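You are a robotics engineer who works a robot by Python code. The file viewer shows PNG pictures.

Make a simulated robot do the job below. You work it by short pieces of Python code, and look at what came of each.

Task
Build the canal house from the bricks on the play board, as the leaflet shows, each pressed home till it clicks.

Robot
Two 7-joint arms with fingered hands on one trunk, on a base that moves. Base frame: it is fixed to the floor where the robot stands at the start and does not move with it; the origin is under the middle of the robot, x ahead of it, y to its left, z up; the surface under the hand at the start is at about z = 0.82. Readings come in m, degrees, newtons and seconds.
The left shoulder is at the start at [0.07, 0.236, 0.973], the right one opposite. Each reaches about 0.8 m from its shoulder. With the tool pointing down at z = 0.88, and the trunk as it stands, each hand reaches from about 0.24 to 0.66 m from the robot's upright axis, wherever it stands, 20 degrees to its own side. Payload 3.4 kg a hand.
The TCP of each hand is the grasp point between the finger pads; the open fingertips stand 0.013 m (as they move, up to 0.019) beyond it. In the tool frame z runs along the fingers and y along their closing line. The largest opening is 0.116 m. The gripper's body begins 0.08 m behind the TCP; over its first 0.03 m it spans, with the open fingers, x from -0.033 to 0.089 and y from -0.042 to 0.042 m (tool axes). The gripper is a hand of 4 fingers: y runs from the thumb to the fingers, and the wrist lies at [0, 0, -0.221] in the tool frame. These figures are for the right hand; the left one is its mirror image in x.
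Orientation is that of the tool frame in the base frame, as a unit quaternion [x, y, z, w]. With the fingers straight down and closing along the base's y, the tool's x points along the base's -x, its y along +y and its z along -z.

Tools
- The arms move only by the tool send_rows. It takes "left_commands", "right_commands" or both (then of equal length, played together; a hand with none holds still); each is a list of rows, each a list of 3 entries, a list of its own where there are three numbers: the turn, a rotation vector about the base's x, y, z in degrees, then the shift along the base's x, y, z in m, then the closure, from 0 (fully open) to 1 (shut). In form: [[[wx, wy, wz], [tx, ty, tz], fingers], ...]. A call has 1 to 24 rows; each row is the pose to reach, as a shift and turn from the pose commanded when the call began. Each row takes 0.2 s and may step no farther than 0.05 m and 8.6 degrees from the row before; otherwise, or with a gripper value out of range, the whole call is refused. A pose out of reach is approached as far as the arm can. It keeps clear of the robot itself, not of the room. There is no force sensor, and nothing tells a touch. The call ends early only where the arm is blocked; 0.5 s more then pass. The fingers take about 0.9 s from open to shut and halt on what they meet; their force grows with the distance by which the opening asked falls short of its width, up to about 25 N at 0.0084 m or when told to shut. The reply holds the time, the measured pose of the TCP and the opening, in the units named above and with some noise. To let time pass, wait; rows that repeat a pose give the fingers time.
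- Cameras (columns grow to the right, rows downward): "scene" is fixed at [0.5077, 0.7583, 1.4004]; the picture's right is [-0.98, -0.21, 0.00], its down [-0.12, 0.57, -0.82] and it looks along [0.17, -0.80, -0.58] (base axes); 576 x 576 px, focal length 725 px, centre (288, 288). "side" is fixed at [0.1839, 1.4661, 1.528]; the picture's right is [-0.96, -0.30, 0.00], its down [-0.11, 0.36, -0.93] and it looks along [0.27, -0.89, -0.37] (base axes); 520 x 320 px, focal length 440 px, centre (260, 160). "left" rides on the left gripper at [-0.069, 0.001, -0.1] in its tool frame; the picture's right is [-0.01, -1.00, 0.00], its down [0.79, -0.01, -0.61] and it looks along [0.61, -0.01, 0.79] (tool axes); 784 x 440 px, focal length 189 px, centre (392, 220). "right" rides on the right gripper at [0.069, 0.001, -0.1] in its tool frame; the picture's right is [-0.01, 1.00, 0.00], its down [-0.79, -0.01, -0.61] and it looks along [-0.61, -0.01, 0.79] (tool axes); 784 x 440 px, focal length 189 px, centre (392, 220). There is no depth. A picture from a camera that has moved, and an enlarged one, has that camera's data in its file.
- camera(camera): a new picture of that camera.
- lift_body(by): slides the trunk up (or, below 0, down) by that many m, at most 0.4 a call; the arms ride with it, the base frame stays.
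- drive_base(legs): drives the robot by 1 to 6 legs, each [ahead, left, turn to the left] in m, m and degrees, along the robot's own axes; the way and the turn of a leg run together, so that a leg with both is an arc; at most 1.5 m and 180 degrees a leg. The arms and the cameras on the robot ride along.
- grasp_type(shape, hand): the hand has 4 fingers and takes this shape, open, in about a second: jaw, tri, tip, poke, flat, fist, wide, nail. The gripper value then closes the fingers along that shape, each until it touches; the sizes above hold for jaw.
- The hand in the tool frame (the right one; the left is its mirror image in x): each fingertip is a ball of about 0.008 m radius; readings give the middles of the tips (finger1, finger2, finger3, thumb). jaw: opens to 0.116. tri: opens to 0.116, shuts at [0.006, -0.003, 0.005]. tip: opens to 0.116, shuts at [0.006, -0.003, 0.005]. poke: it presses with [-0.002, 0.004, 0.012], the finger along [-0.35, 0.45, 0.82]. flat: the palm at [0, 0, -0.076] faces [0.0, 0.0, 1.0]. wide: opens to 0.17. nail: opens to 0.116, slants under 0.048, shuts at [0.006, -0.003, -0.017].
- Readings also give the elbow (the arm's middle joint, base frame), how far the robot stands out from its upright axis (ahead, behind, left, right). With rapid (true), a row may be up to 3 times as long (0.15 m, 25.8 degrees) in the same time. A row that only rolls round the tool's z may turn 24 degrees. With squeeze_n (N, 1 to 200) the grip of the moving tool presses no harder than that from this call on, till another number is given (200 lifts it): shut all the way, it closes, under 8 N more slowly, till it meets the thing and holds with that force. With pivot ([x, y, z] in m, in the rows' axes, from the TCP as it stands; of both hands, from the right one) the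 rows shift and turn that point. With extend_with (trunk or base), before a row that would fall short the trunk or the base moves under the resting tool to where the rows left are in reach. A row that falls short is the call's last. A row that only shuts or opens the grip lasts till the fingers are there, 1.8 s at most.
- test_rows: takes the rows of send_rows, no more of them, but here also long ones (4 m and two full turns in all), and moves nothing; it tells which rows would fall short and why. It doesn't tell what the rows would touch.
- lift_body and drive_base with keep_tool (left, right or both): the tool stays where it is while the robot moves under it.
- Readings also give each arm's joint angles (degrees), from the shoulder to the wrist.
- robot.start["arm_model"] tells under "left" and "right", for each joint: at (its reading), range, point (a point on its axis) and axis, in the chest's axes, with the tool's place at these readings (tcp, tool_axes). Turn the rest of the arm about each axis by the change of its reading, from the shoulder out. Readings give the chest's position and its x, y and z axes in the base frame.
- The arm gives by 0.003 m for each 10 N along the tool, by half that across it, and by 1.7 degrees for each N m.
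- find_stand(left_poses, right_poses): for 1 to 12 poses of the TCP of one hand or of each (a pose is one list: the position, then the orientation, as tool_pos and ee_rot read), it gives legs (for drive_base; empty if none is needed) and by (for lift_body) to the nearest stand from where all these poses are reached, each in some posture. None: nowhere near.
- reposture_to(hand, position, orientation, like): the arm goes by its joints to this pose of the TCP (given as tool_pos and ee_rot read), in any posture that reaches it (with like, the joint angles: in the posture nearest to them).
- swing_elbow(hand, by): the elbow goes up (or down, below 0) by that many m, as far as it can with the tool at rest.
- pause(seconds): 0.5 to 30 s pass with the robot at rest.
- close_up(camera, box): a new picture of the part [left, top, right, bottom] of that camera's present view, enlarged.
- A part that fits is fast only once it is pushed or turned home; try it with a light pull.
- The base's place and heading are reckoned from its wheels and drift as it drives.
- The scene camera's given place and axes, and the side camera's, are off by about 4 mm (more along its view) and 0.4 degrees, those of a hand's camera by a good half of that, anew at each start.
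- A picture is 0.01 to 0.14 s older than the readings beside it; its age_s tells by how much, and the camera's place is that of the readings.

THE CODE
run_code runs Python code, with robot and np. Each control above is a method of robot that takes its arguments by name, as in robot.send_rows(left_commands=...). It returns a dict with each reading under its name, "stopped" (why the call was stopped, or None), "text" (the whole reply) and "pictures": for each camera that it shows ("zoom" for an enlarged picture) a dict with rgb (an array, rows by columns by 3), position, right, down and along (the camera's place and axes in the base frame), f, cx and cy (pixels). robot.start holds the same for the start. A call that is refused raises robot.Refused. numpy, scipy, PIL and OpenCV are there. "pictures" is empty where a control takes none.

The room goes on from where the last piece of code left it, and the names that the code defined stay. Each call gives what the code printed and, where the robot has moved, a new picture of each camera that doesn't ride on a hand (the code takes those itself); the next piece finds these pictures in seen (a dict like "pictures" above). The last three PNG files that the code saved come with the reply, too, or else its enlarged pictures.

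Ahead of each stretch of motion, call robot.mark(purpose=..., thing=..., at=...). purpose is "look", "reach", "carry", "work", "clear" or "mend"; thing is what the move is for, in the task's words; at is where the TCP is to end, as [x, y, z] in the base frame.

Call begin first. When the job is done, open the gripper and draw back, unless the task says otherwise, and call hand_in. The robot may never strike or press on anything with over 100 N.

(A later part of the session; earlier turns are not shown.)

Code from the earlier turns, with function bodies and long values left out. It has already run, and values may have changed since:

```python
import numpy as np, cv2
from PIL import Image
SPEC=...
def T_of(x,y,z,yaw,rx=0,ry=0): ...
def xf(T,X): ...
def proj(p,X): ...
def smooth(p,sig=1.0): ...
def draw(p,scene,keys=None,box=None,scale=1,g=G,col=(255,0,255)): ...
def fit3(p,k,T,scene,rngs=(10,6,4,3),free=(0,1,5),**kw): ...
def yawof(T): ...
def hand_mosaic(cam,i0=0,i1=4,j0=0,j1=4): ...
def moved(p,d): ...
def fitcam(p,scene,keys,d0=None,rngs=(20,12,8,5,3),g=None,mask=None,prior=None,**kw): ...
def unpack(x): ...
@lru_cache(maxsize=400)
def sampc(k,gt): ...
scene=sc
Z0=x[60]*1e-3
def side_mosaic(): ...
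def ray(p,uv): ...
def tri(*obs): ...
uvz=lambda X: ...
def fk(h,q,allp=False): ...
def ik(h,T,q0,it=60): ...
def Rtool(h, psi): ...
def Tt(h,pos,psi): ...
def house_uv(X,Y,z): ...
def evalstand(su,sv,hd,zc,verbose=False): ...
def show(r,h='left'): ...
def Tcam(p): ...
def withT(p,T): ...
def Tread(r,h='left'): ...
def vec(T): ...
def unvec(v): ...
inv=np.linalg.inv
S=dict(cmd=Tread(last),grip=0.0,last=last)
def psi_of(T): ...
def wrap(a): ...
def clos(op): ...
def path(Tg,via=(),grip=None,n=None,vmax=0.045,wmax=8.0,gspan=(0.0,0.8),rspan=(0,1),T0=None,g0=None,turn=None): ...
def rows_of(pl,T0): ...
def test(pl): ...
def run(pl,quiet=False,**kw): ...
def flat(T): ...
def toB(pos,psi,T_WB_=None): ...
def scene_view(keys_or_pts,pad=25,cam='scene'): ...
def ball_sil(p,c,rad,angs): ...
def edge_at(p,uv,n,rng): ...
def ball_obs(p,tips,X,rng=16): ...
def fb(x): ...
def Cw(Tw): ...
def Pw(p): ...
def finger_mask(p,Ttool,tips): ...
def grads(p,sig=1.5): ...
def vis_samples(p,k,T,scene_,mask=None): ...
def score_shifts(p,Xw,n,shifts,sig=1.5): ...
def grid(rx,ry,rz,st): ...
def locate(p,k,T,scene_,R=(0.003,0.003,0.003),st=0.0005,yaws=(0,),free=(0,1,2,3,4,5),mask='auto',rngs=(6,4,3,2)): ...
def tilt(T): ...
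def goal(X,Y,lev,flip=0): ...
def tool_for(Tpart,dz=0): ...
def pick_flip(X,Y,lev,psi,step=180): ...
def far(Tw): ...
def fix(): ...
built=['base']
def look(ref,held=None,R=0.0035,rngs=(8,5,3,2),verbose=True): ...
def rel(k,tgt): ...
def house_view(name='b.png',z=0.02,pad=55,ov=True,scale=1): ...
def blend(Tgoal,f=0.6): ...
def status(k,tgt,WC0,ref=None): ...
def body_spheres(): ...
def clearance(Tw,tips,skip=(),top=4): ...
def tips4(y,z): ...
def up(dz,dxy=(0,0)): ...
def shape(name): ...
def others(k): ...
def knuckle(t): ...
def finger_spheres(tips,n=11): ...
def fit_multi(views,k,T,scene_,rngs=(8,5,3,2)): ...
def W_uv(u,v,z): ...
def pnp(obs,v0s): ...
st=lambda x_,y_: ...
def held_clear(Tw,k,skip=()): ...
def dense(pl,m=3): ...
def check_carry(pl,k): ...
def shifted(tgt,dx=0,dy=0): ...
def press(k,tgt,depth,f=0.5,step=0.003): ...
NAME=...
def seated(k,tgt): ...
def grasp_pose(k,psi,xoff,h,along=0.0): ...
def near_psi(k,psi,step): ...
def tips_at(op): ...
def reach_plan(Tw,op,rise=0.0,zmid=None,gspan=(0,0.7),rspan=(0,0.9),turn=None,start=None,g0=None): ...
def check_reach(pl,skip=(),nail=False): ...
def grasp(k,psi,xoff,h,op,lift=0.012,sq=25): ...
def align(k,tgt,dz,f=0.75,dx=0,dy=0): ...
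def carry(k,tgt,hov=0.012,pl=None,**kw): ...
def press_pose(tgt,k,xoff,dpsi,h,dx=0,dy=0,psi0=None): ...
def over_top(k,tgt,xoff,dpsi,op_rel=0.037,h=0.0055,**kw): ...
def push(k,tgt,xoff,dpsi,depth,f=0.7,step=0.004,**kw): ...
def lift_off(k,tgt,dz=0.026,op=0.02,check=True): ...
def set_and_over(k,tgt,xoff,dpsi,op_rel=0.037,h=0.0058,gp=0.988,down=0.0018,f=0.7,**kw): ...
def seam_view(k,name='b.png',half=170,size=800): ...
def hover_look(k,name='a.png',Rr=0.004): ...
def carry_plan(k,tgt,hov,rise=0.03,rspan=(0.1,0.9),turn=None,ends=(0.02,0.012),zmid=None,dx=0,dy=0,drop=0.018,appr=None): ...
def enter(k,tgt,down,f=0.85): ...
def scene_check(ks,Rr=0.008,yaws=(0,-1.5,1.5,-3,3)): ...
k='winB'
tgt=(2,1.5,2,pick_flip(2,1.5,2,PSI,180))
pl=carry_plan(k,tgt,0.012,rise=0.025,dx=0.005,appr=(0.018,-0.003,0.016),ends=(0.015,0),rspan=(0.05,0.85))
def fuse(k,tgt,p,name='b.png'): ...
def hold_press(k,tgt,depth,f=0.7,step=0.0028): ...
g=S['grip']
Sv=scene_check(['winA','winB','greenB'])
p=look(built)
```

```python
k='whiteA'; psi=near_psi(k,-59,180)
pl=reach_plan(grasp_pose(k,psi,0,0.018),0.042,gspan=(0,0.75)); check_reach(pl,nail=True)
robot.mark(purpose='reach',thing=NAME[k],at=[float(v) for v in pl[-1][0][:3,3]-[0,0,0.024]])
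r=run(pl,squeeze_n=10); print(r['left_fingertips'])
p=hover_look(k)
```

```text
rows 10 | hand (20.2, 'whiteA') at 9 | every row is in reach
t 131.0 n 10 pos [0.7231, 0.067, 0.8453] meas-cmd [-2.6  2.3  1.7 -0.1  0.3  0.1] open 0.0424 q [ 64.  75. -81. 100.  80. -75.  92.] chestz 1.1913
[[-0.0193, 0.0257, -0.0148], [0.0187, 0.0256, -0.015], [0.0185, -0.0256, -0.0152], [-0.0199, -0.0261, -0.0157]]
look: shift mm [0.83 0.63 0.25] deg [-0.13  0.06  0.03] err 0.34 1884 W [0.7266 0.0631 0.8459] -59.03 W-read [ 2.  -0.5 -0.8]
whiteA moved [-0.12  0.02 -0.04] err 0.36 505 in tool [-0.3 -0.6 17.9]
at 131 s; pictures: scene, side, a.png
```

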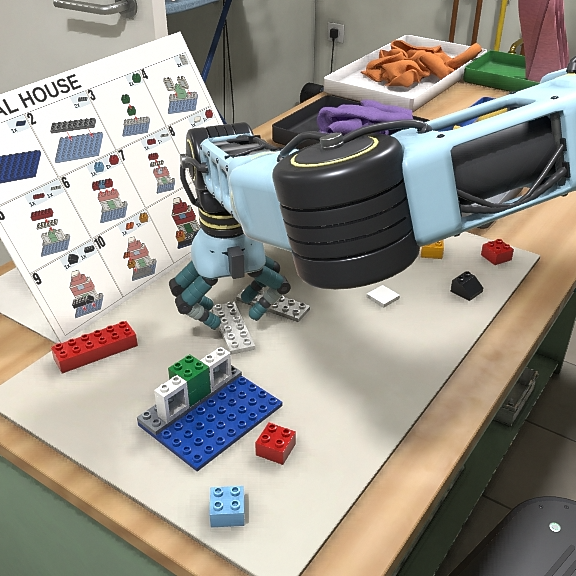

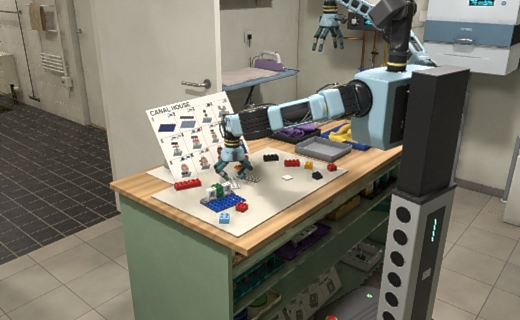

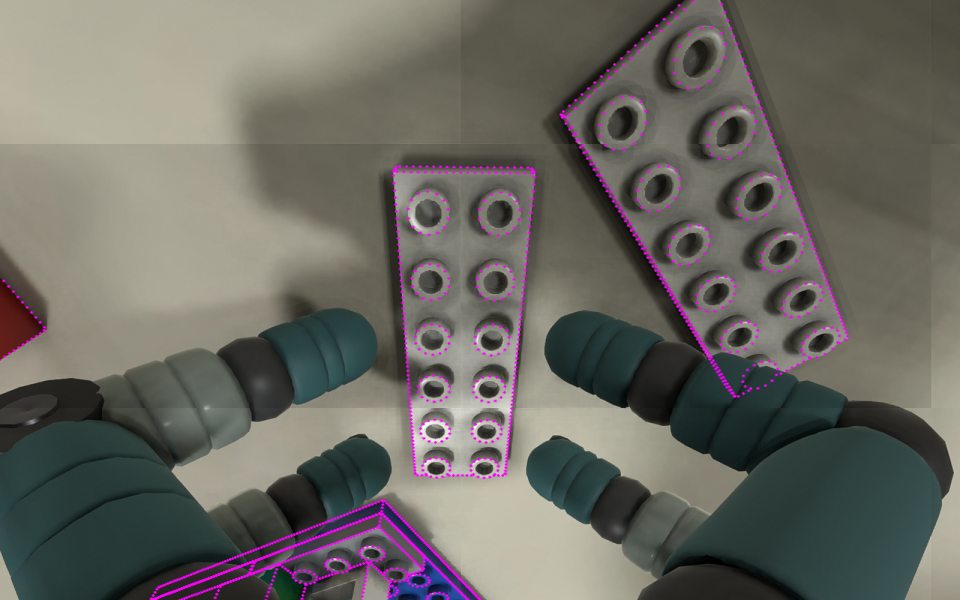

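```python
def nail_grasp(k,psi,xoff=0.0):
    psi=near_psi(k,psi,90); Tw=grasp_pose(k,psi,xoff,-0.0066); Tg=Cw(Tw); g0=S['grip']
    run(path(Tg,n=4),quiet=True)
    r=run([(Tg,1.0)],squeeze_n=5); print(r['left_fingertips'])
    S['hold']=inv(Tw)@scene[k]; S['hold'][2,3]=-0.0035
    robot.mark(purpose='carry',thing=NAME[k],at=[float(v) for v in Tg[:3,3]+[0,0,0.022]])
    r=run([(up(dz),1.0) for dz in (0.006,0.014,0.022)]); print(r['left_fingertips'])
    p=look(others(k)+built,held=k); print('height',round((scene[k][2,3]-Z0)*1e3,1),'tilt',tilt(scene[k]).round(2)); fix()
    Image.fromarray(draw(p,scene,box=[1100,300,2100,1200],scale=0.7)).save('a.png'); return p
p=nail_grasp(k,psi)
PSI=yawof(scene['base'])
tgt=(0,2,8,pick_flip(0,2,8,PSI,180))
pl=carry_plan(k,tgt,0.012,rise=0.045,ends=(0.01,0.015),drop=0.016,rspan=(0.1,0.9)); check_carry(pl,k)
```

```text
t 133.1 n 1 pos [0.7235, 0.0659, 0.822] meas-cmd [-1.9  1.8  2.9 -0.  -0.   0.2] open 0.0245 q [ 64.  73. -85.  98.  79. -71.  92.] chestz 1.193
[[-0.0194, 0.02, -0.0167], [0.0201, 0.0209, -0.0165], [0.0195, -0.0213, -0.0162], [-0.0195, -0.0199, -0.0169]]
t 134.3 n 3 pos [0.7229, 0.0657, 0.8432] meas-cmd [-2.5  1.6  2.1 -0.1  0.1  0.2] open 0.0083 q [ 66.  75. -84. 100.  80. -74.  92.] chestz 1.1922
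[[-0.0188, 0.0128, -0.0164], [0.0187, 0.0126, -0.0171], [0.0192, -0.0134, -0.0175], [-0.0193, -0.012, -0.0177]]
look: shift mm [-0.16 -0.8  -0.65] deg [ 0.06 -0.2   0.02] err 0.33 1746 W [0.7265 0.0618 0.8427] -59.05 W-read [ 2.1 -0.5 -1.9]
held: moved in hand [-2.22  0.96  2.81] hold [-2.22  0.96 -0.69] err 0.33 148
height 15.4 tilt [ 1.69 -0.29]
rows 12 | hand (20.0, 'greenB') | part [11.8, 21.2, 39.1, 38.6, 30.2, 30.3, 32.1, 30.4, 27.0, 20.3, 11.4, 7.9] | every row is in reach
at 134 s; pictures: scene, side, a.png
```

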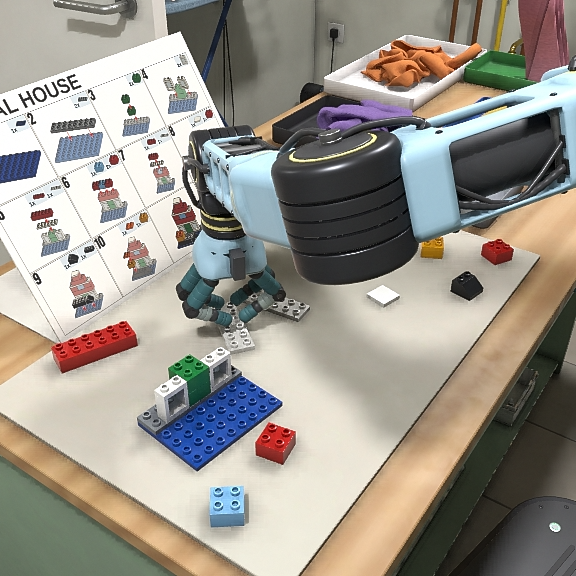

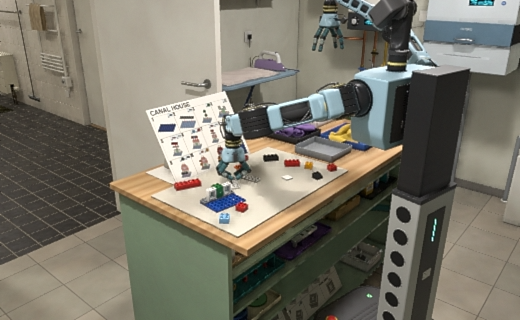

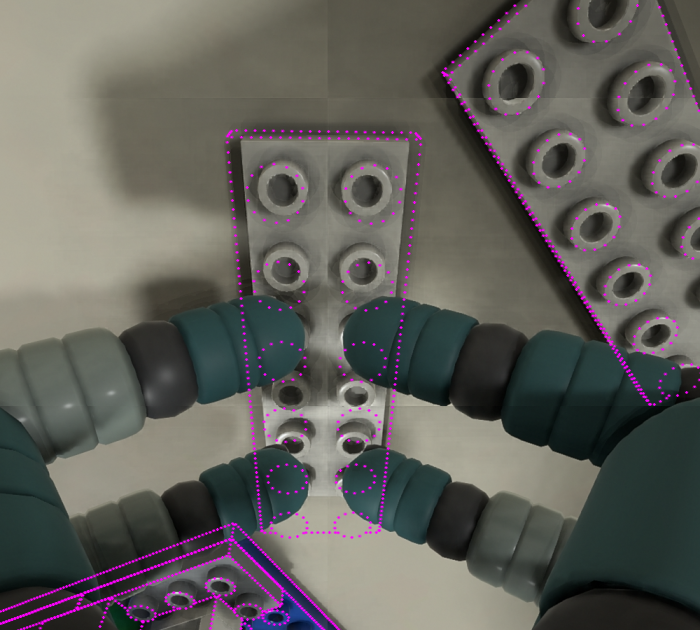

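```python
T1=flat(scene[k]); T1[2,3]=Z0
T2,e,n=locate(p,k,T1,scene,R=(0.005,0.005,0),yaws=(0,-2,2),free=(0,1,5)); scene[k]=T2; print(e,n,((inv(S['W'])@T2)[:3,3]*1e3).round(1))
psi=near_psi(k,psi,180); Tw=grasp_pose(k,psi,0,-0.0053); Tg=Cw(Tw)
robot.mark(purpose='mend',thing=NAME[k],at=[float(v) for v in Tg[:3,3]])
pl=path(Tg,n=5,grip=clos(0.042),gspan=(0,0.3)); pl=[(up(-0.001),clos(0.042))]+pl
r=run(pl,squeeze_n=10); print(r['left_fingertips'])
r=run([(Tg,1.0)],squeeze_n=6); print(r['left_fingertips'])
r=run([(up(0.001),1.0),(up(0.001),1.0),(up(0.001),1.0)]); print(r['left_fingertips'])
p=look(others(k)+built)
T2,e,n=locate(p,k,scene[k],scene,R=(0.002,0.002,0.001)); print(e,n,((inv(S['W'])@T2)[:3,3]*1e3).round(1)); scene[k]=T2; S['hold']=inv(S['W'])@T2
Image.fromarray(draw(p,scene,box=[1100,300,2100,1200],scale=0.7)).save('a.png')
```

```text
0.37890048752751565 332 [ 0.9  0.5 14.7]
t 135.9 n 6 pos [0.7245, 0.0661, 0.8222] meas-cmd [-0.9  1.   1.1 -0.  -0.1  0.1] open 0.0417 q [ 64.  73. -85.  98.  79. -71.  92.] chestz 1.1923
[[-0.0189, 0.0267, -0.015], [0.0193, 0.0269, -0.0151], [0.0191, -0.0267, -0.0167], [-0.0188, -0.0274, -0.0155]]
t 136.7 n 1 pos [0.7244, 0.0663, 0.8221] meas-cmd [-1.   1.2  1.  -0.  -0.1  0.1] open 0.0239 q [ 64.  73. -85.  98.  79. -71.  92.] chestz 1.1923
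[[-0.0188, 0.0204, -0.0164], [0.0191, 0.0211, -0.0161], [0.019, -0.0193, -0.0173], [-0.0198, -0.0205, -0.0175]]
t 137.8 n 3 pos [0.7244, 0.0661, 0.8242] meas-cmd [-1.   1.   2.1 -0.1 -0.2  0.1] open 0.0222 q [ 64.  73. -85.  98.  79. -71.  92.] chestz 1.1922
[[-0.019, 0.0182, -0.0181], [0.0186, 0.0176, -0.0183], [0.0182, -0.0179, -0.0187], [-0.0191, -0.0177, -0.0182]]
look: shift mm [-0.01 -0.16  0.36] deg [ 0.03 -0.21 -0.02] err 0.31 1425 W [0.7269 0.0627 0.8239] -59.04 W-read [ 1.   0.  -1.6]
0.28291718063067567 415 [ 0.2  0.2 -4.2]
at 138 s; pictures: scene, side, a.png
```

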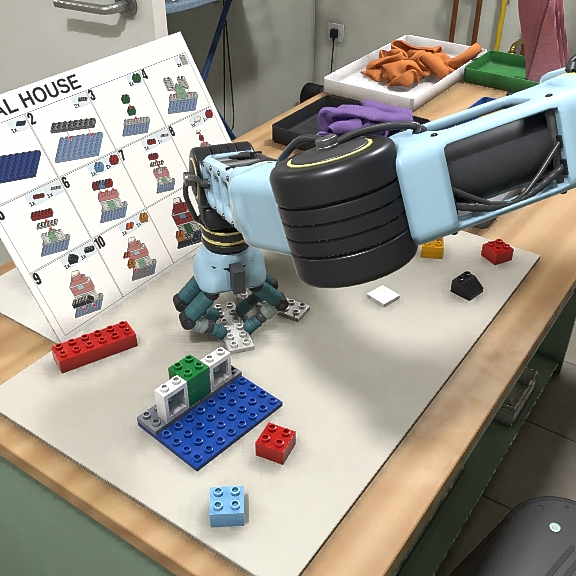

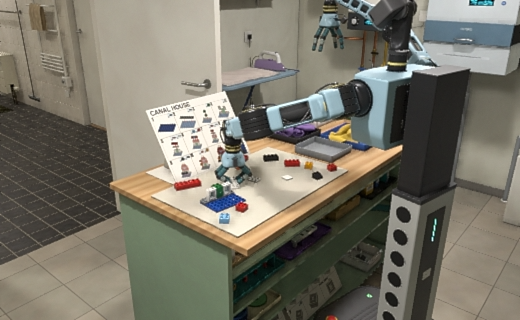

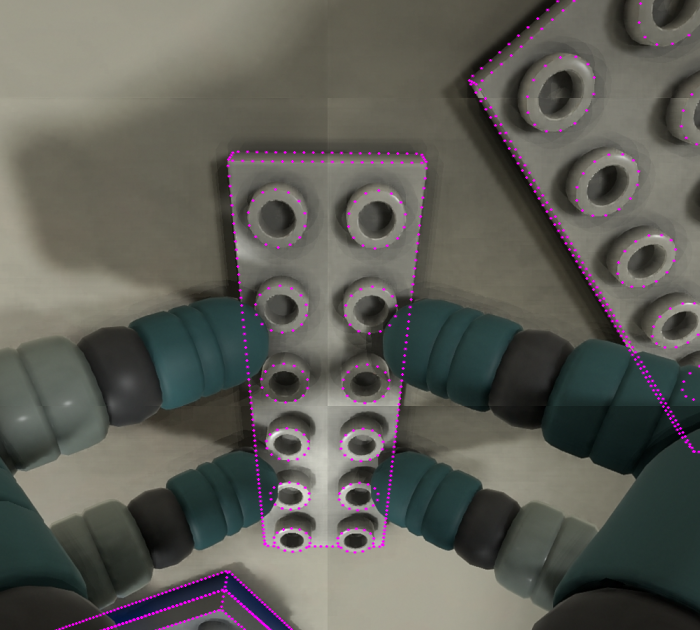

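```python
r=run([(up(0),1.0),(up(0),1.0)],squeeze_n=10); print(r['left_fingertips'])
p=look(others(k)+built)
T2,e,n=locate(p,k,scene[k],scene,R=(0.002,0.002,0.001)); print(e,n,((inv(S['W'])@T2)[:3,3]*1e3).round(1)); scene[k]=T2; S['hold']=inv(S['W'])@T2
c=xf(S['W'],np.array([[0,0,-0.012]]))
Sv=scene_view(c,pad=40); Image.fromarray(Sv['rgb'][120:420,120:460]).resize((1020,900),Image.LANCZOS).save('b.png')
```

```text
t 138.5 n 2 pos [0.7244, 0.0662, 0.8243] meas-cmd [-1.   1.1  2.2  0.2 -0.2 -0. ] open 0.022 q [ 64.  73. -85.  98.  79. -71.  92.] chestz 1.1923
[[-0.019, 0.0182, -0.0181], [0.0186, 0.0176, -0.0183], [0.0182, -0.0179, -0.0187], [-0.0191, -0.0177, -0.0182]]
look: shift mm [ 0.02 -0.12 -0.04] deg [ 0.09  0.01 -0.03] err 0.31 1413 W [0.727  0.0628 0.824 ] -59.07 W-read [ 1.1 -0.  -1.7]
0.2841310781896405 415 [ 0.2  0.1 -4.1]
at 139 s; pictures: scene, side, b.png
```

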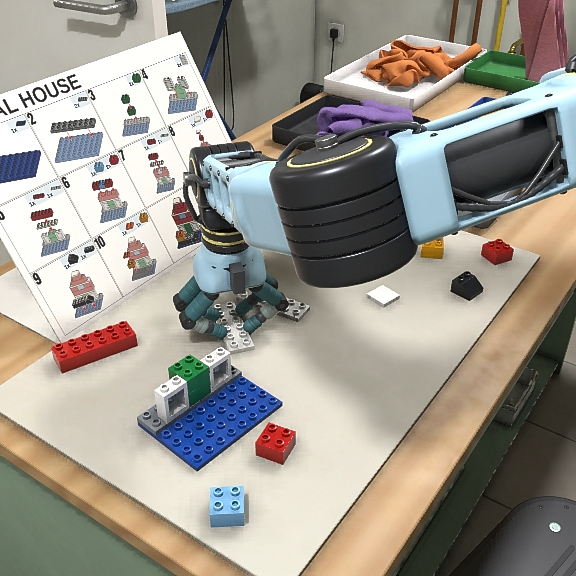

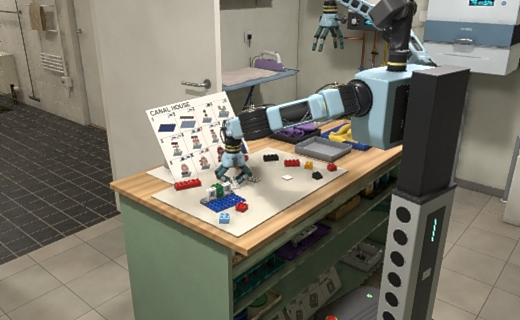

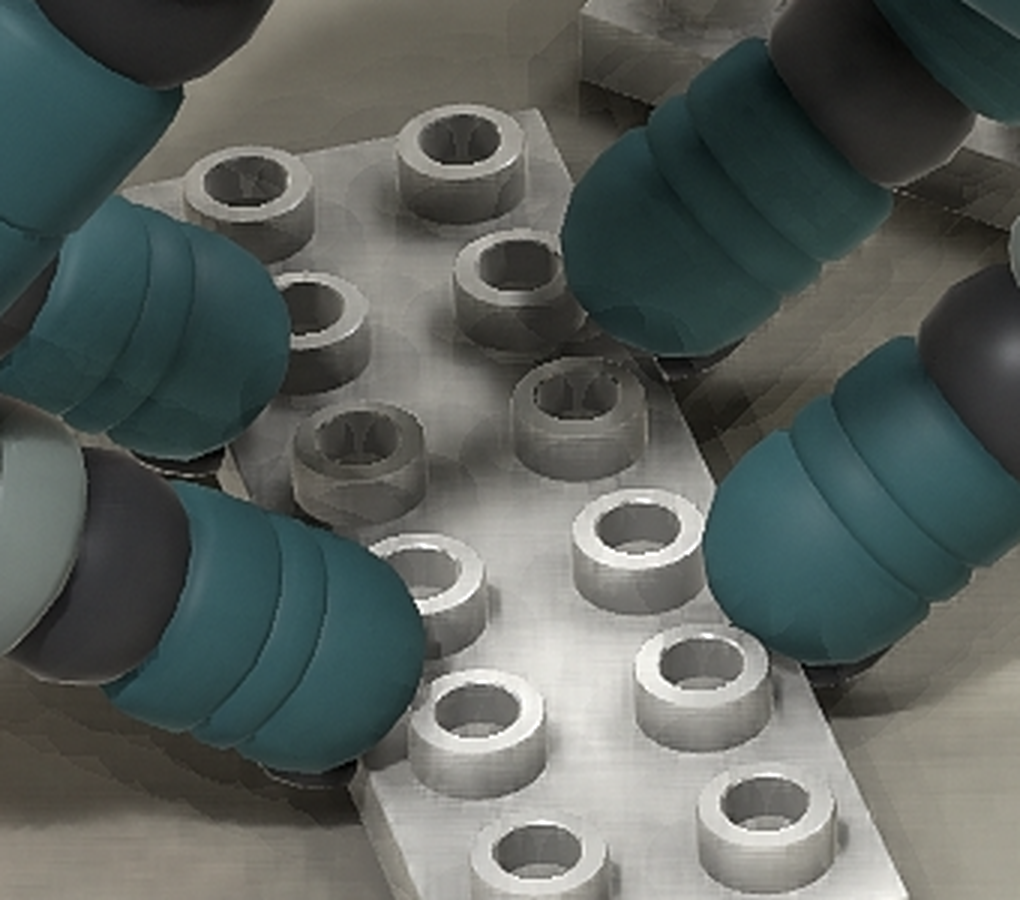

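```python
robot.mark(purpose='carry',thing=NAME[k],at=[float(v) for v in up(0.02)[:3,3]])
r=run([(up(dz),1.0) for dz in (0.004,0.011,0.019)]); print(r['left_fingertips'])
p=look(others(k)+built,held=k); print('height',round((scene[k][2,3]-Z0)*1e3,1),'tilt',tilt(scene[k]).round(2)); fix()
Image.fromarray(draw(p,scene,box=[1100,300,2100,1200],scale=0.7)).save('a.png')
```

```text
t 139.6 n 3 pos [0.7245, 0.0663, 0.8424] meas-cmd [-0.9  1.2  1.3  0.1 -0.1 -0. ] open 0.022 q [ 65.  75. -83. 100.  80. -74.  92.] chestz 1.1922
[[-0.019, 0.0182, -0.0181], [0.0186, 0.0176, -0.0183], [0.0182, -0.0179, -0.0187], [-0.0191, -0.0177, -0.0182]]
look: shift mm [-0.09  0.25 -0.79] deg [-0.08 -0.02  0.01] err 0.33 1769 W [0.7268 0.0628 0.8421] -59.06 W-read [ 0.8 -0.1 -1.6]
held: moved in hand [-0.   -0.01  0.04] hold [ 0.18  0.1  -4.1 ] err 0.25 419
height 18.2 tilt [-0.08 -0.06]
at 140 s; pictures: scene, side, a.png
```

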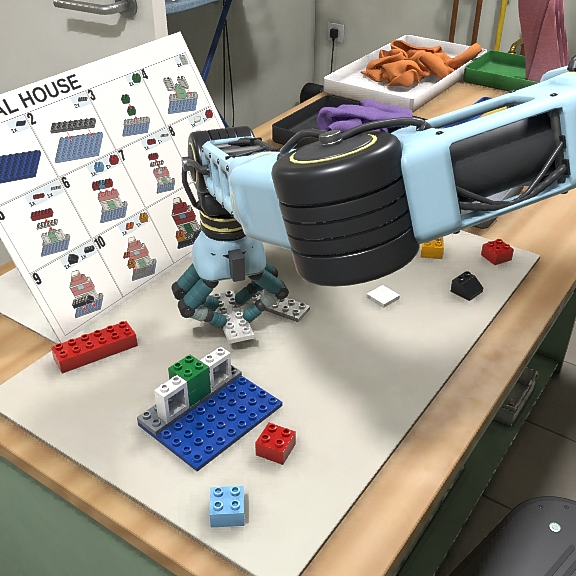

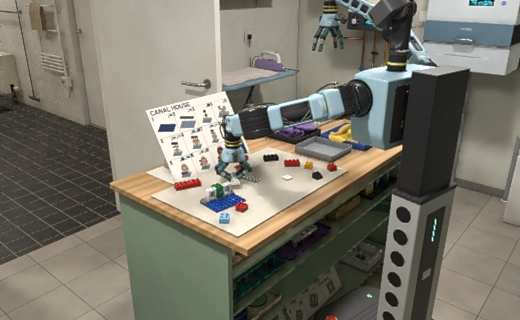

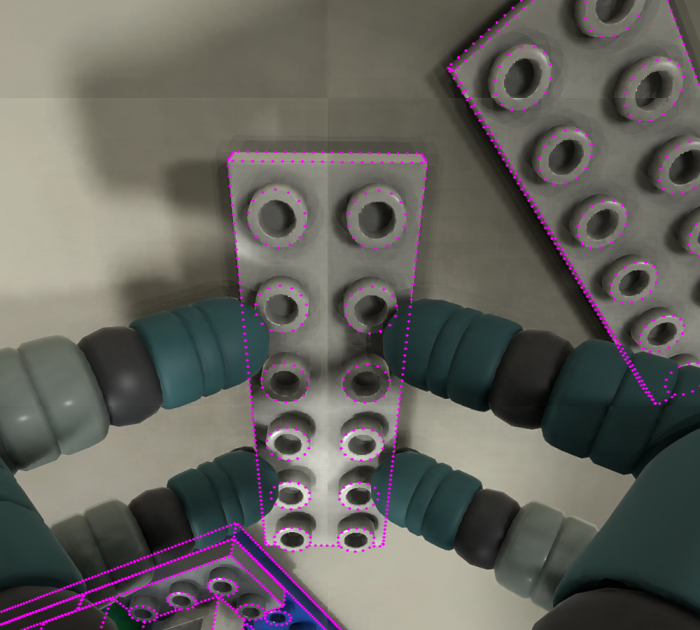

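```python
pl=carry_plan(k,tgt,0.012,rise=0.04,ends=(0.01,0.015),drop=0.016,rspan=(0.1,0.9)); check_carry(pl,k)
p=carry(k,tgt,pl=pl)
p=align(k,tgt,0.0054,f=0.8); fuse(k,tgt,p)
```

```text
rows 12 | hand (18.2, 'winB') | part [16.2, 25.6, 37.8, 33.4, 26.9, 29.8, 31.8, 30.1, 26.8, 20.0, 11.3, 7.8] | every row is in reach
t 142.5 n 12 pos [0.7311, 0.2031, 0.8873] meas-cmd [-1.   1.8  1.3  0.3 -0.2  0.2] open 0.022 q [ 64.  96. -80. 103.  88. -73.  12.] chestz 1.1922
look: shift mm [0.36 0.53 0.21] deg [0.31 0.09 0.16] err 0.33 918 W [0.7346 0.2    0.8878] -119.9 W-read [ 0.8  0.4 -1. ]
held: moved in hand [-0.01  0.    0.05] hold [ 0.17  0.1  -4.05] err 0.25 421
rel [-0.88 -0.58 12.63 -0.11  0.46  0.24]
rel [ 1.02 -0.61  4.58  0.05 -0.04 -0.24] hold [ 0.1  0.1 -4.1]
fused rel [ 1.09 -0.55  4.7   0.23 -0.11 -0.3 ] 0.35 [251, 412] base in scene view [ 0.01  0.   -0.01]
at 144 s; pictures: scene, side, a.png, b.png
```

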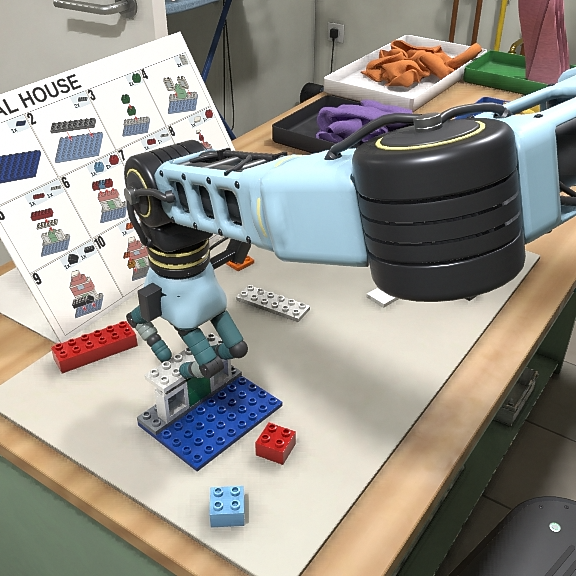

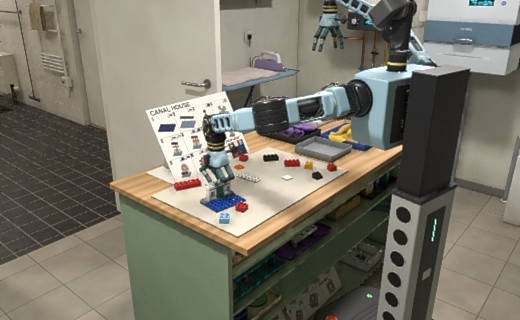

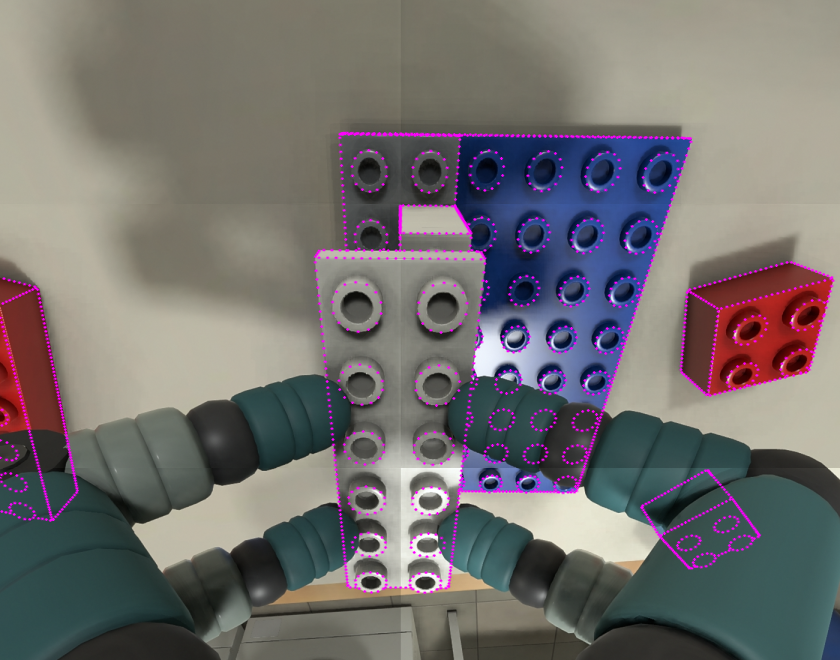

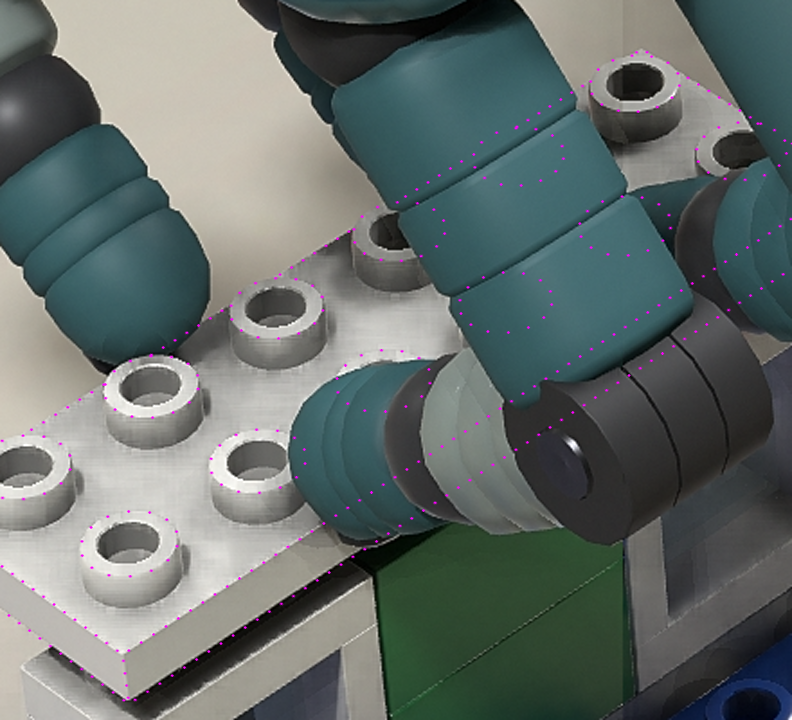

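```python
p=enter(k,tgt,0.0027,f=0.75); fuse(k,tgt,p)
```

```text
rel [ 0.06 -0.01  3.68 -0.04 -0.08  0.09] give [0.2 0.  1.1] hold [ 0.2  0.1 -4.1] tips [[-0.019, 0.0182, -0.0181], [0.0186, 0.0176, -0.0183], [0.0182, -0.0179, -0.0187], [-0.0191, -0.0177, -0.0182]]
fused rel [ 0.11  0.04  3.79  0.13 -0.15  0.04] 0.35 [252, 422] base in scene view [-0.1  -0.14  0.09]
at 145 s; pictures: scene, side, b.png
```

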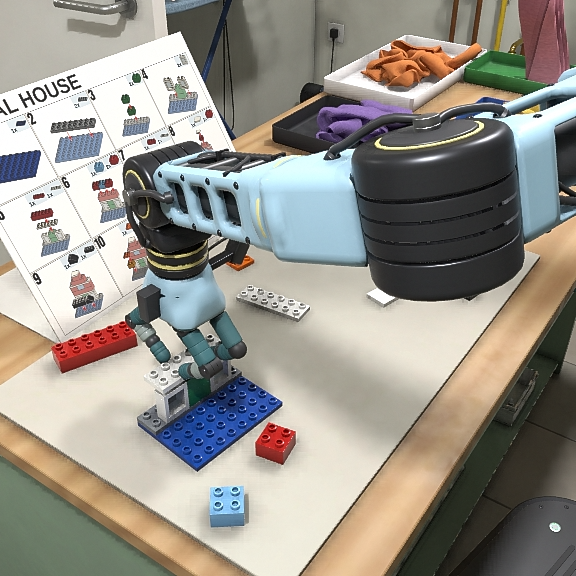

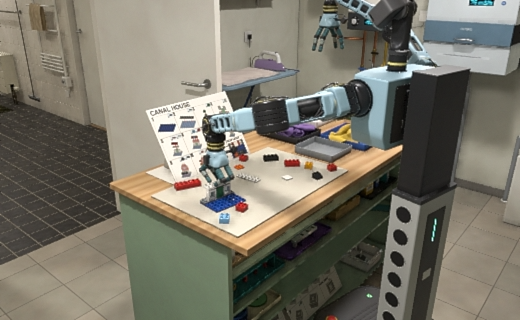

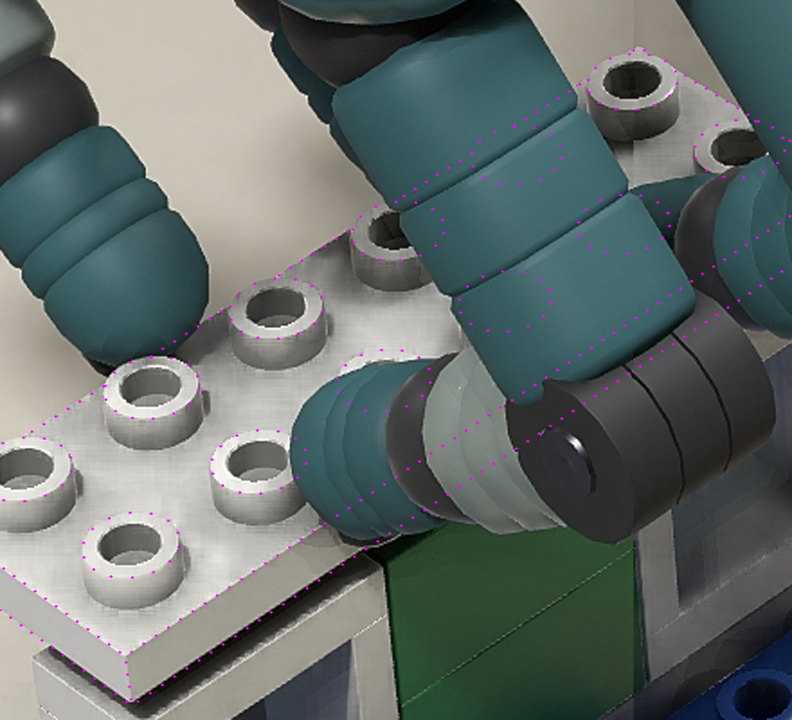

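```python
def release_over(k,tgt,xoff,dpsi,op_rel,gp,h=0.0062,**kw):
    S['WC']=S['WCfree']
    Tg=Cw(press_pose(tgt,k,xoff,dpsi,h,**kw)); dz=Tg[2,3]-S['cmd'][2,3]
    robot.mark(purpose='work',thing='press the '+NAME[k]+' home',at=[float(v) for v in Tg[:3,3]-[0,0,h]])
    pl=[(up(0),clos(op_rel))]+([(up(dz*0.5),clos(op_rel))] if dz>0.014 else [])+[(up(dz+0.001),clos(op_rel))]
    pl+=path(Tg,T0=pl[-1][0],g0=clos(op_rel),grip=gp,gspan=(0,0.7),wmax=8.5,n=None if abs(dpsi)>12 else 2)
    r=run(pl); print(r['left_fingertips'])
    p=look(built,verbose=False); S['WCfree']=S['WC'].copy()
    T,e,n=locate(p,k,shifted(tgt)@T_of(0,0,0.0035,0),{q:v for q,v in scene.items() if q!=k},R=(0.002,0.002,0.002)); scene[k]=T
    print('rel',rel(k,tgt),round(e,2),n,'tool off',((S['W'][:3,3]-press_pose(tgt,k,xoff,dpsi,h,**kw)[:3,3])*1e3).round(1))
    return p
S['tipz']=-0.0068
p=release_over(k,tgt,0,0,0.04,clos(0.006),dy=-0.001); fuse(k,tgt,p)
```

```text
t 147.2 n 4 pos [0.73, 0.204, 0.89] meas-cmd [-2.4  2.4  1.7 -0.1  0.2  0.1] open 0.0141 q [ 64.  96. -80. 102.  90. -74.  11.] chestz 1.1924
[[-0.019, 0.0153, -0.0179], [0.0189, 0.014, -0.0177], [0.0192, -0.015, -0.0183], [-0.0195, -0.0136, -0.0185]]
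rel [ 0.06 -0.03  3.56  0.03 -0.24  0.04] 0.29 359 tool off [-0.1  0.1  0.2]
fused rel [ 0.08  0.07  3.64  0.3  -0.24 -0.06] 0.32 [261, 359] base in scene view [-0.1  -0.14  0.09]
at 147 s; pictures: scene, side, b.png
```

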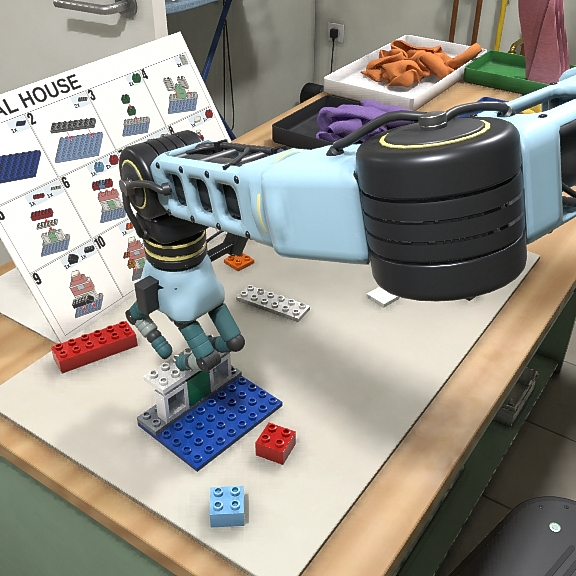

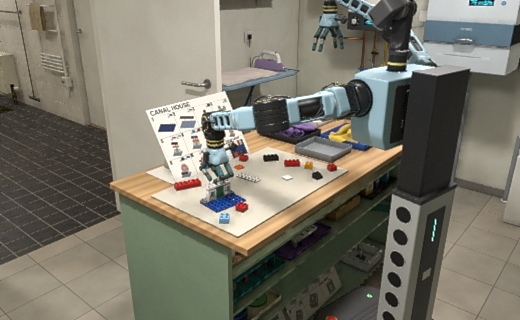

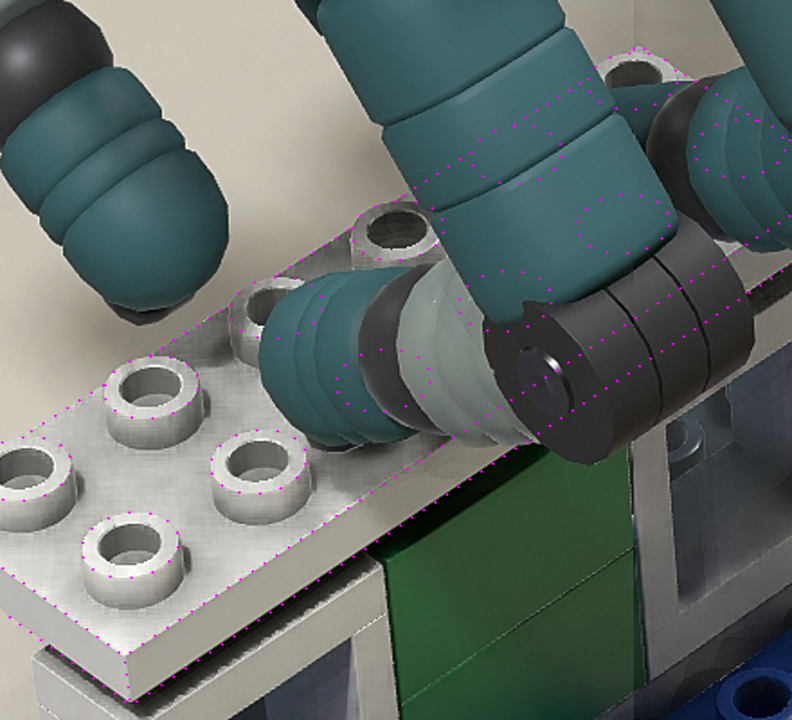

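```python
r=run([(up(0),clos(0.004))],quiet=True); print(r['left_fingertips'])
p=push(k,tgt,0,0,0.015,f=0.5,step=0.0035,dy=-0.001); fuse(k,tgt,p)
```

```text
[[-0.0196, 0.0088, -0.0188], [0.0196, 0.0093, -0.0182], [0.0192, -0.0093, -0.0175], [-0.0192, -0.0104, -0.0181]]
t 150.3 n 7 pos [0.7282, 0.2013, 0.8802] meas-cmd [-4.3 -0.3 13.3 -0.5 -0.3  0.2] open 0.0041 q [ 62.  95. -81. 101.  89. -71.  11.] chestz 1.1918
rel [ 0.05 -0.09 -0.01 -0.38 -0.12 -0.01] 0.3 231 give [-0.4 -0.3 11.5] TCP over stud tops -10.3 [[-0.0194, 0.0088, -0.0193], [0.0198, 0.0078, -0.0186], [0.0195, -0.0079, -0.019], [-0.0174, -0.0091, -0.0189]]
fused rel [ 0.05  0.04  0.06  0.01 -0.11 -0.16] 0.39 [217, 235] base in scene view [-0.08 -0.13  0.08]
at 150 s; pictures: scene, side, a.png, b.png
```

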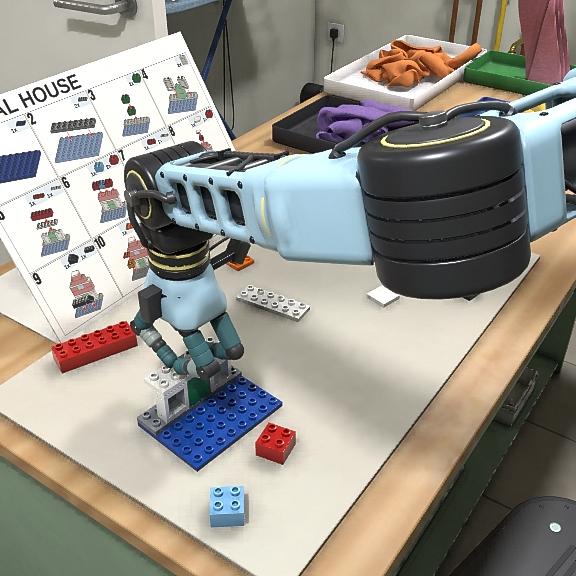

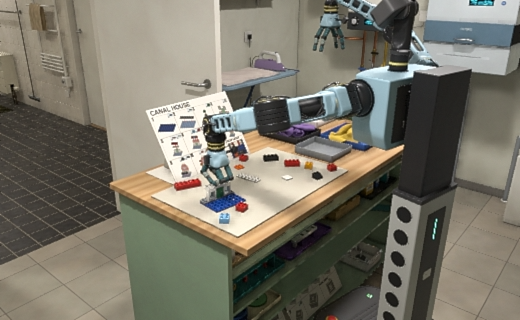

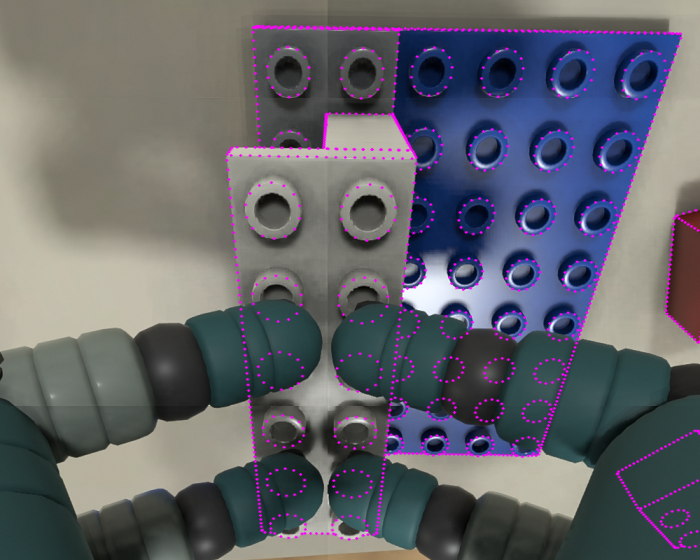

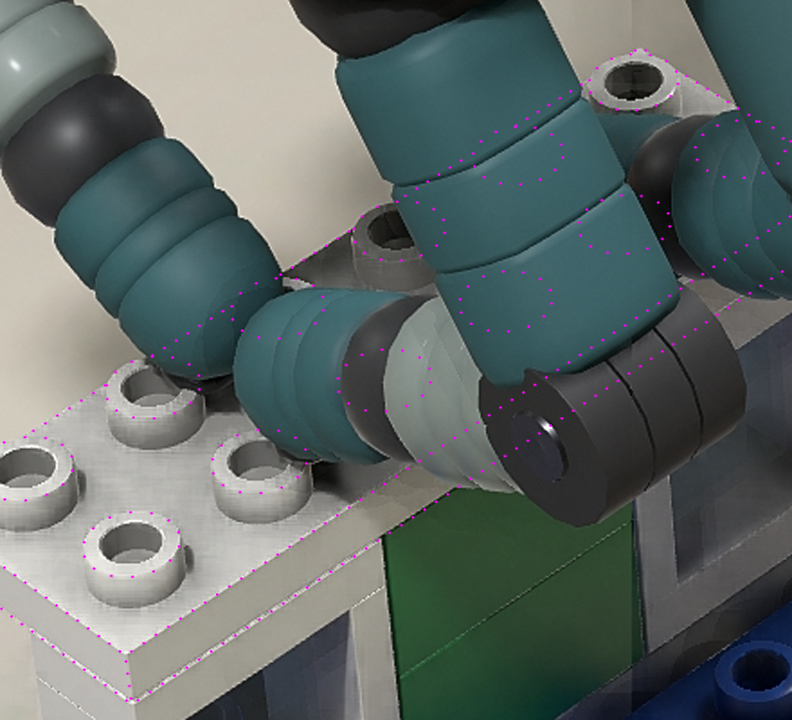

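```python
def lift_open(k,tgt,dz=0.05,op=0.09,unload=0.022):
    seated(k,tgt); g=S['grip']
    robot.mark(purpose='clear',thing=NAME[k],at=[float(v) for v in up(dz)[:3,3]])
    run([(up(unload*0.3),g),(up(unload*0.65),g),(up(unload),g),(up((unload+dz)/2),clos(op*0.4)),(up(dz),clos(op))],quiet=True,squeeze_n=25)
lift_open(k,tgt,dz=0.055)
shape('jaw'); S['tipz']=0.0153
Sv=scene_check([k]); Image.fromarray(draw(Sv,scene,keys=[],scale=0.7)).save('b.png')
p=look(built); fix()
k='red6'; psi=near_psi(k,-130,180)
for h_ in (0.019,0.046): print(psi,clearance(grasp_pose(k,psi,0,h_),tips_at(0.042),skip=[k]))
pl=reach_plan(grasp_pose(k,psi,0,0.046),0.042,gspan=(0,0.6)); check_reach(pl)
```

```text
jaw 152.8 None [[-0.019, 0.0659, 0.0054], [0.0188, 0.0661, 0.0052], [0.0194, -0.0666, 0.0053], [-0.0172, -0.0661, 0.0045]]
base moved [-0.06 -0.12  0.08] 0.23 1219
  whiteA height over seat mm 0.19 err 0.24 412
look: shift mm [ 0.13 -1.29  0.2 ] deg [ 0.07 -0.17  0.2 ] err 0.26 1775 W [0.7343 0.1986 0.9233] -119.79 W-read [ 1.9  0.2 -1.7]
-135.39847881847027 [(14.6, 'leaflet'), (71.8, 'whiteA'), (72.3, 'greenB'), (76.7, 'greenA')]
-135.39847881847027 [(28.9, 'leaflet'), (77.2, 'whiteA'), (79.6, 'greenB'), (87.7, 'greenA')]
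rows 5 | hand (17.5, 'red6') at 4 | every row is in reach
at 153 s; pictures: scene, side, b.png
```

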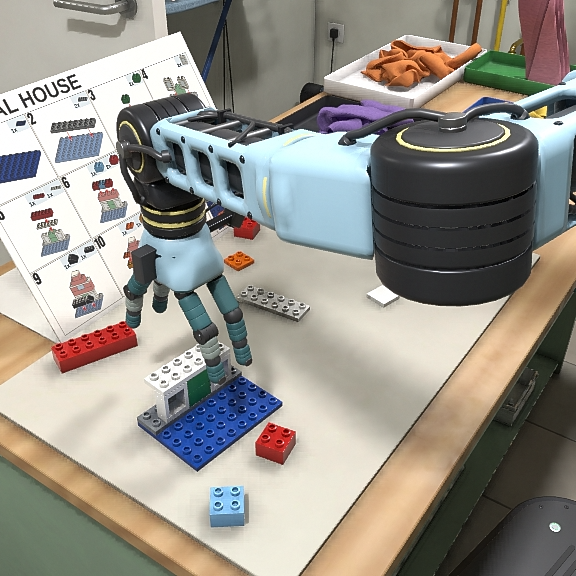

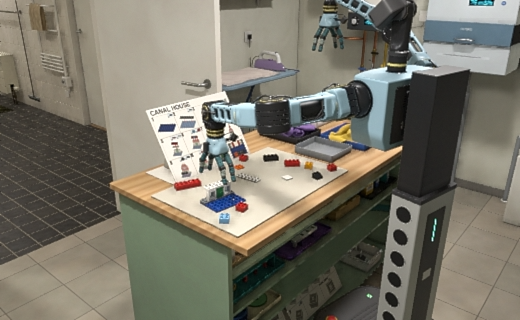

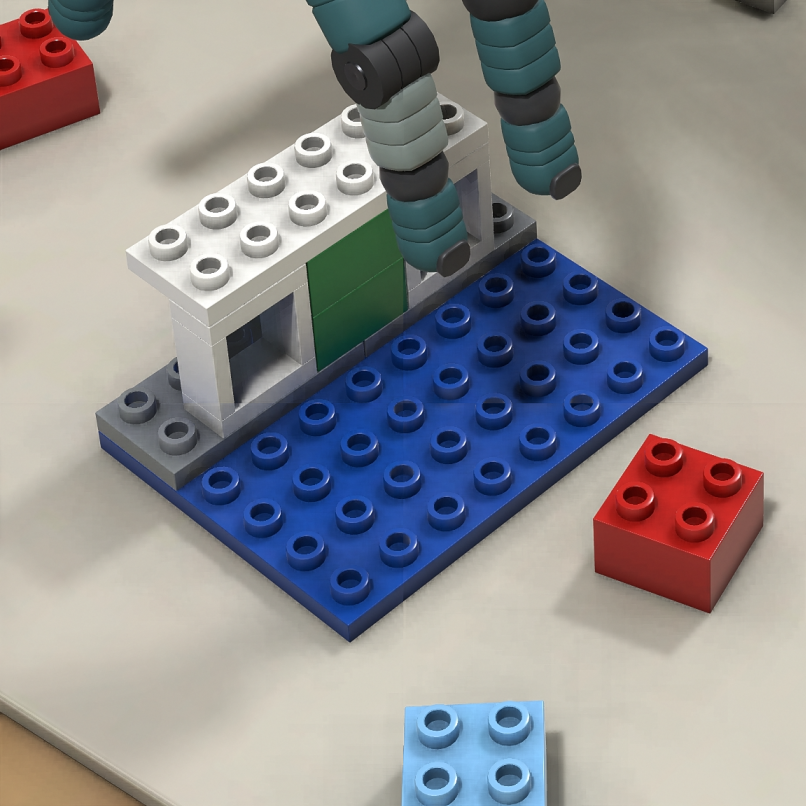

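```python
def reach_plan(Tw,op,rise=0.0,zmid=None,gspan=(0,0.7),rspan=(0,0.9),turn=None,vmax=0.045):
    Tg=far(Tw); T0=S['cmd']; c=T0[:3,3]; e=Tg[:3,3]; d=(e-c)*[1,1,0]; L_=np.linalg.norm(d); d/=L_
    b=e-d*min(0.02,L_/4)+[0,0,0.018]; via=[]; a=c
    if rise>0: a=c+d*min(0.012,L_/5)+[0,0,rise]; via.append(a)
    m=(a+b)/2; m[2]=(max(a[2],b[2])+0.004 if abs(a[2]-b[2])<0.04 else max(a[2],b[2])-0.005) if zmid is None else zmid
    return path(Tg,via=via+[m,b],grip=clos(op),gspan=gspan,rspan=rspan,turn=turn,vmax=vmax)
pl=reach_plan(grasp_pose(k,psi,0,0.046),0.043,gspan=(0,0.4),vmax=0.025); check_reach(pl)
robot.mark(purpose='reach',thing=NAME[k],at=[float(v) for v in pl[-1][0][:3,3]-[0,0,0.027]])
r=run(pl); print(r['left_fingertips'])
p=hover_look(k)
```

```text
rows 9 | hand (17.7, 'red6') at 8 | every row is in reach
t 155.1 n 9 pos [0.8717, 0.146, 0.8741] meas-cmd [-3.3 -0.5  1.6 -0.   0.1  0.2] open 0.0432 q [ 69.  60. -75.  52.  84. -82. -20.] chestz 1.1946
[[-0.0191, 0.0296, 0.0044], [0.0184, 0.0289, 0.0049], [0.0188, -0.0287, 0.0034], [-0.0185, -0.0304, 0.0035]]
look: shift mm [ 2.31  1.84 -0.53] deg [-0.3  -0.03  0.06] err 0.38 1017 W [0.8762 0.1427 0.8746] -135.25 W-read [ 2.3  1.4 -0.7]
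red6 moved [-0.24 -0.45  0.09] err 0.36 538 in tool [ 0.3 -0.4 46.7]
at 155 s; pictures: scene, side, a.png
```

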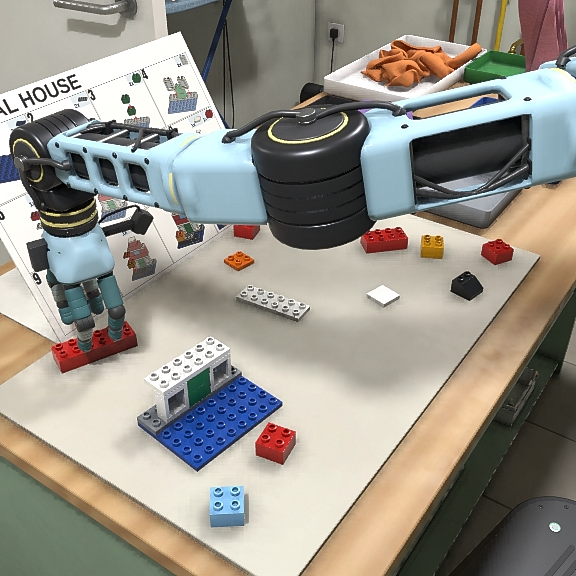

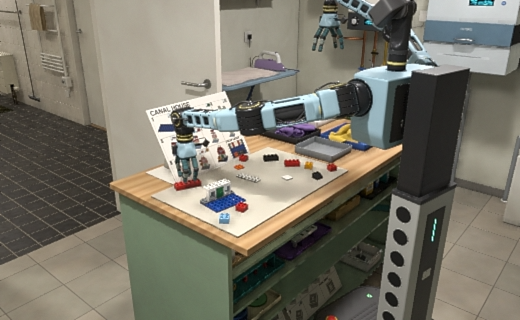

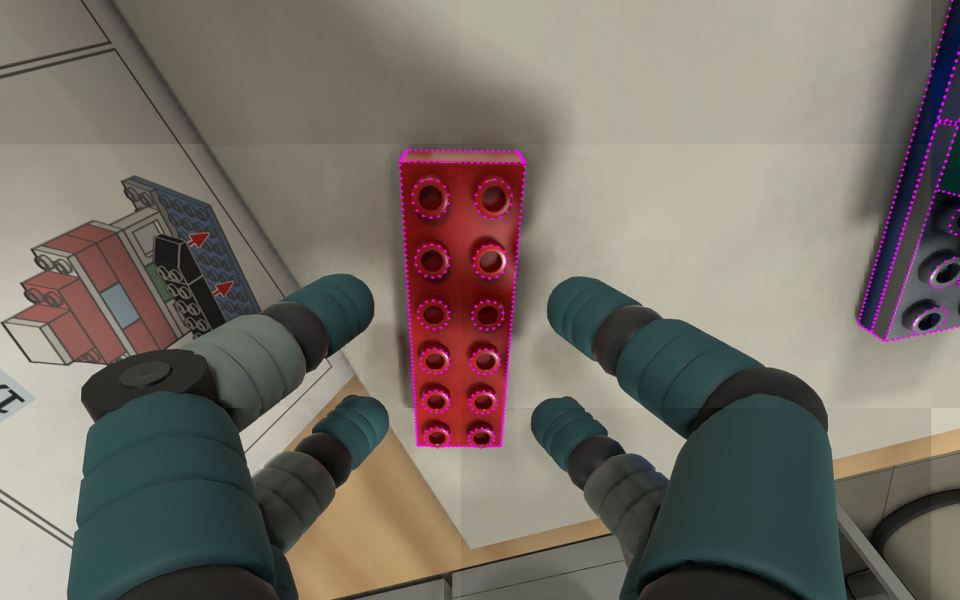

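```python
p=grasp(k,psi,0.0,0.019,0.022)
PSI=yawof(scene['base'])
tgt=(0,2,9,pick_flip(0,2,9,PSI,180))
pl=carry_plan(k,tgt,0.012,rise=0.05,ends=(0.02,0.015),drop=0.016,rspan=(0.1,0.9)); check_carry(pl,k)
```

```text
t 157.7 n 1 pos [0.8742, 0.1483, 0.8463] meas-cmd [-0.7  1.5  1.5  0.   0.3  0.2] open 0.0278 q [ 69.  58. -79.  47.  86. -78. -22.] chestz 1.1944
[[-0.0188, 0.0217, 0.0042], [0.0186, 0.0211, 0.0035], [0.0187, -0.0204, 0.0038], [-0.0196, -0.0206, 0.0041]]
t 158.6 n 2 pos [0.8729, 0.1488, 0.8592] meas-cmd [-2.   2.   2.4  0.   0.3  0.2] open 0.0278 q [ 70.  59. -78.  50.  86. -79. -21.] chestz 1.1944
[[-0.0188, 0.0217, 0.0042], [0.0186, 0.0211, 0.0035], [0.0187, -0.0204, 0.0038], [-0.0196, -0.0206, 0.0041]]
look: shift mm [1.14 1.12 0.8 ] deg [0.2  0.03 0.3 ] err 0.4 820 W [0.877  0.1446 0.8599] -135.02 W-read [ 1.9  0.5 -0.6]
held: moved in hand [-1.98  0.97 -1.05] hold [-1.98  0.97 17.95] err 0.17 473
height 14.0 tilt [0.22 0.38]
rows 6 | hand (18.2, 'whiteA') | part [104.8, 88.1, 61.3, 34.0, 20.7, 7.6] | every row is in reach
at 159 s; pictures: scene, side, a.png
```

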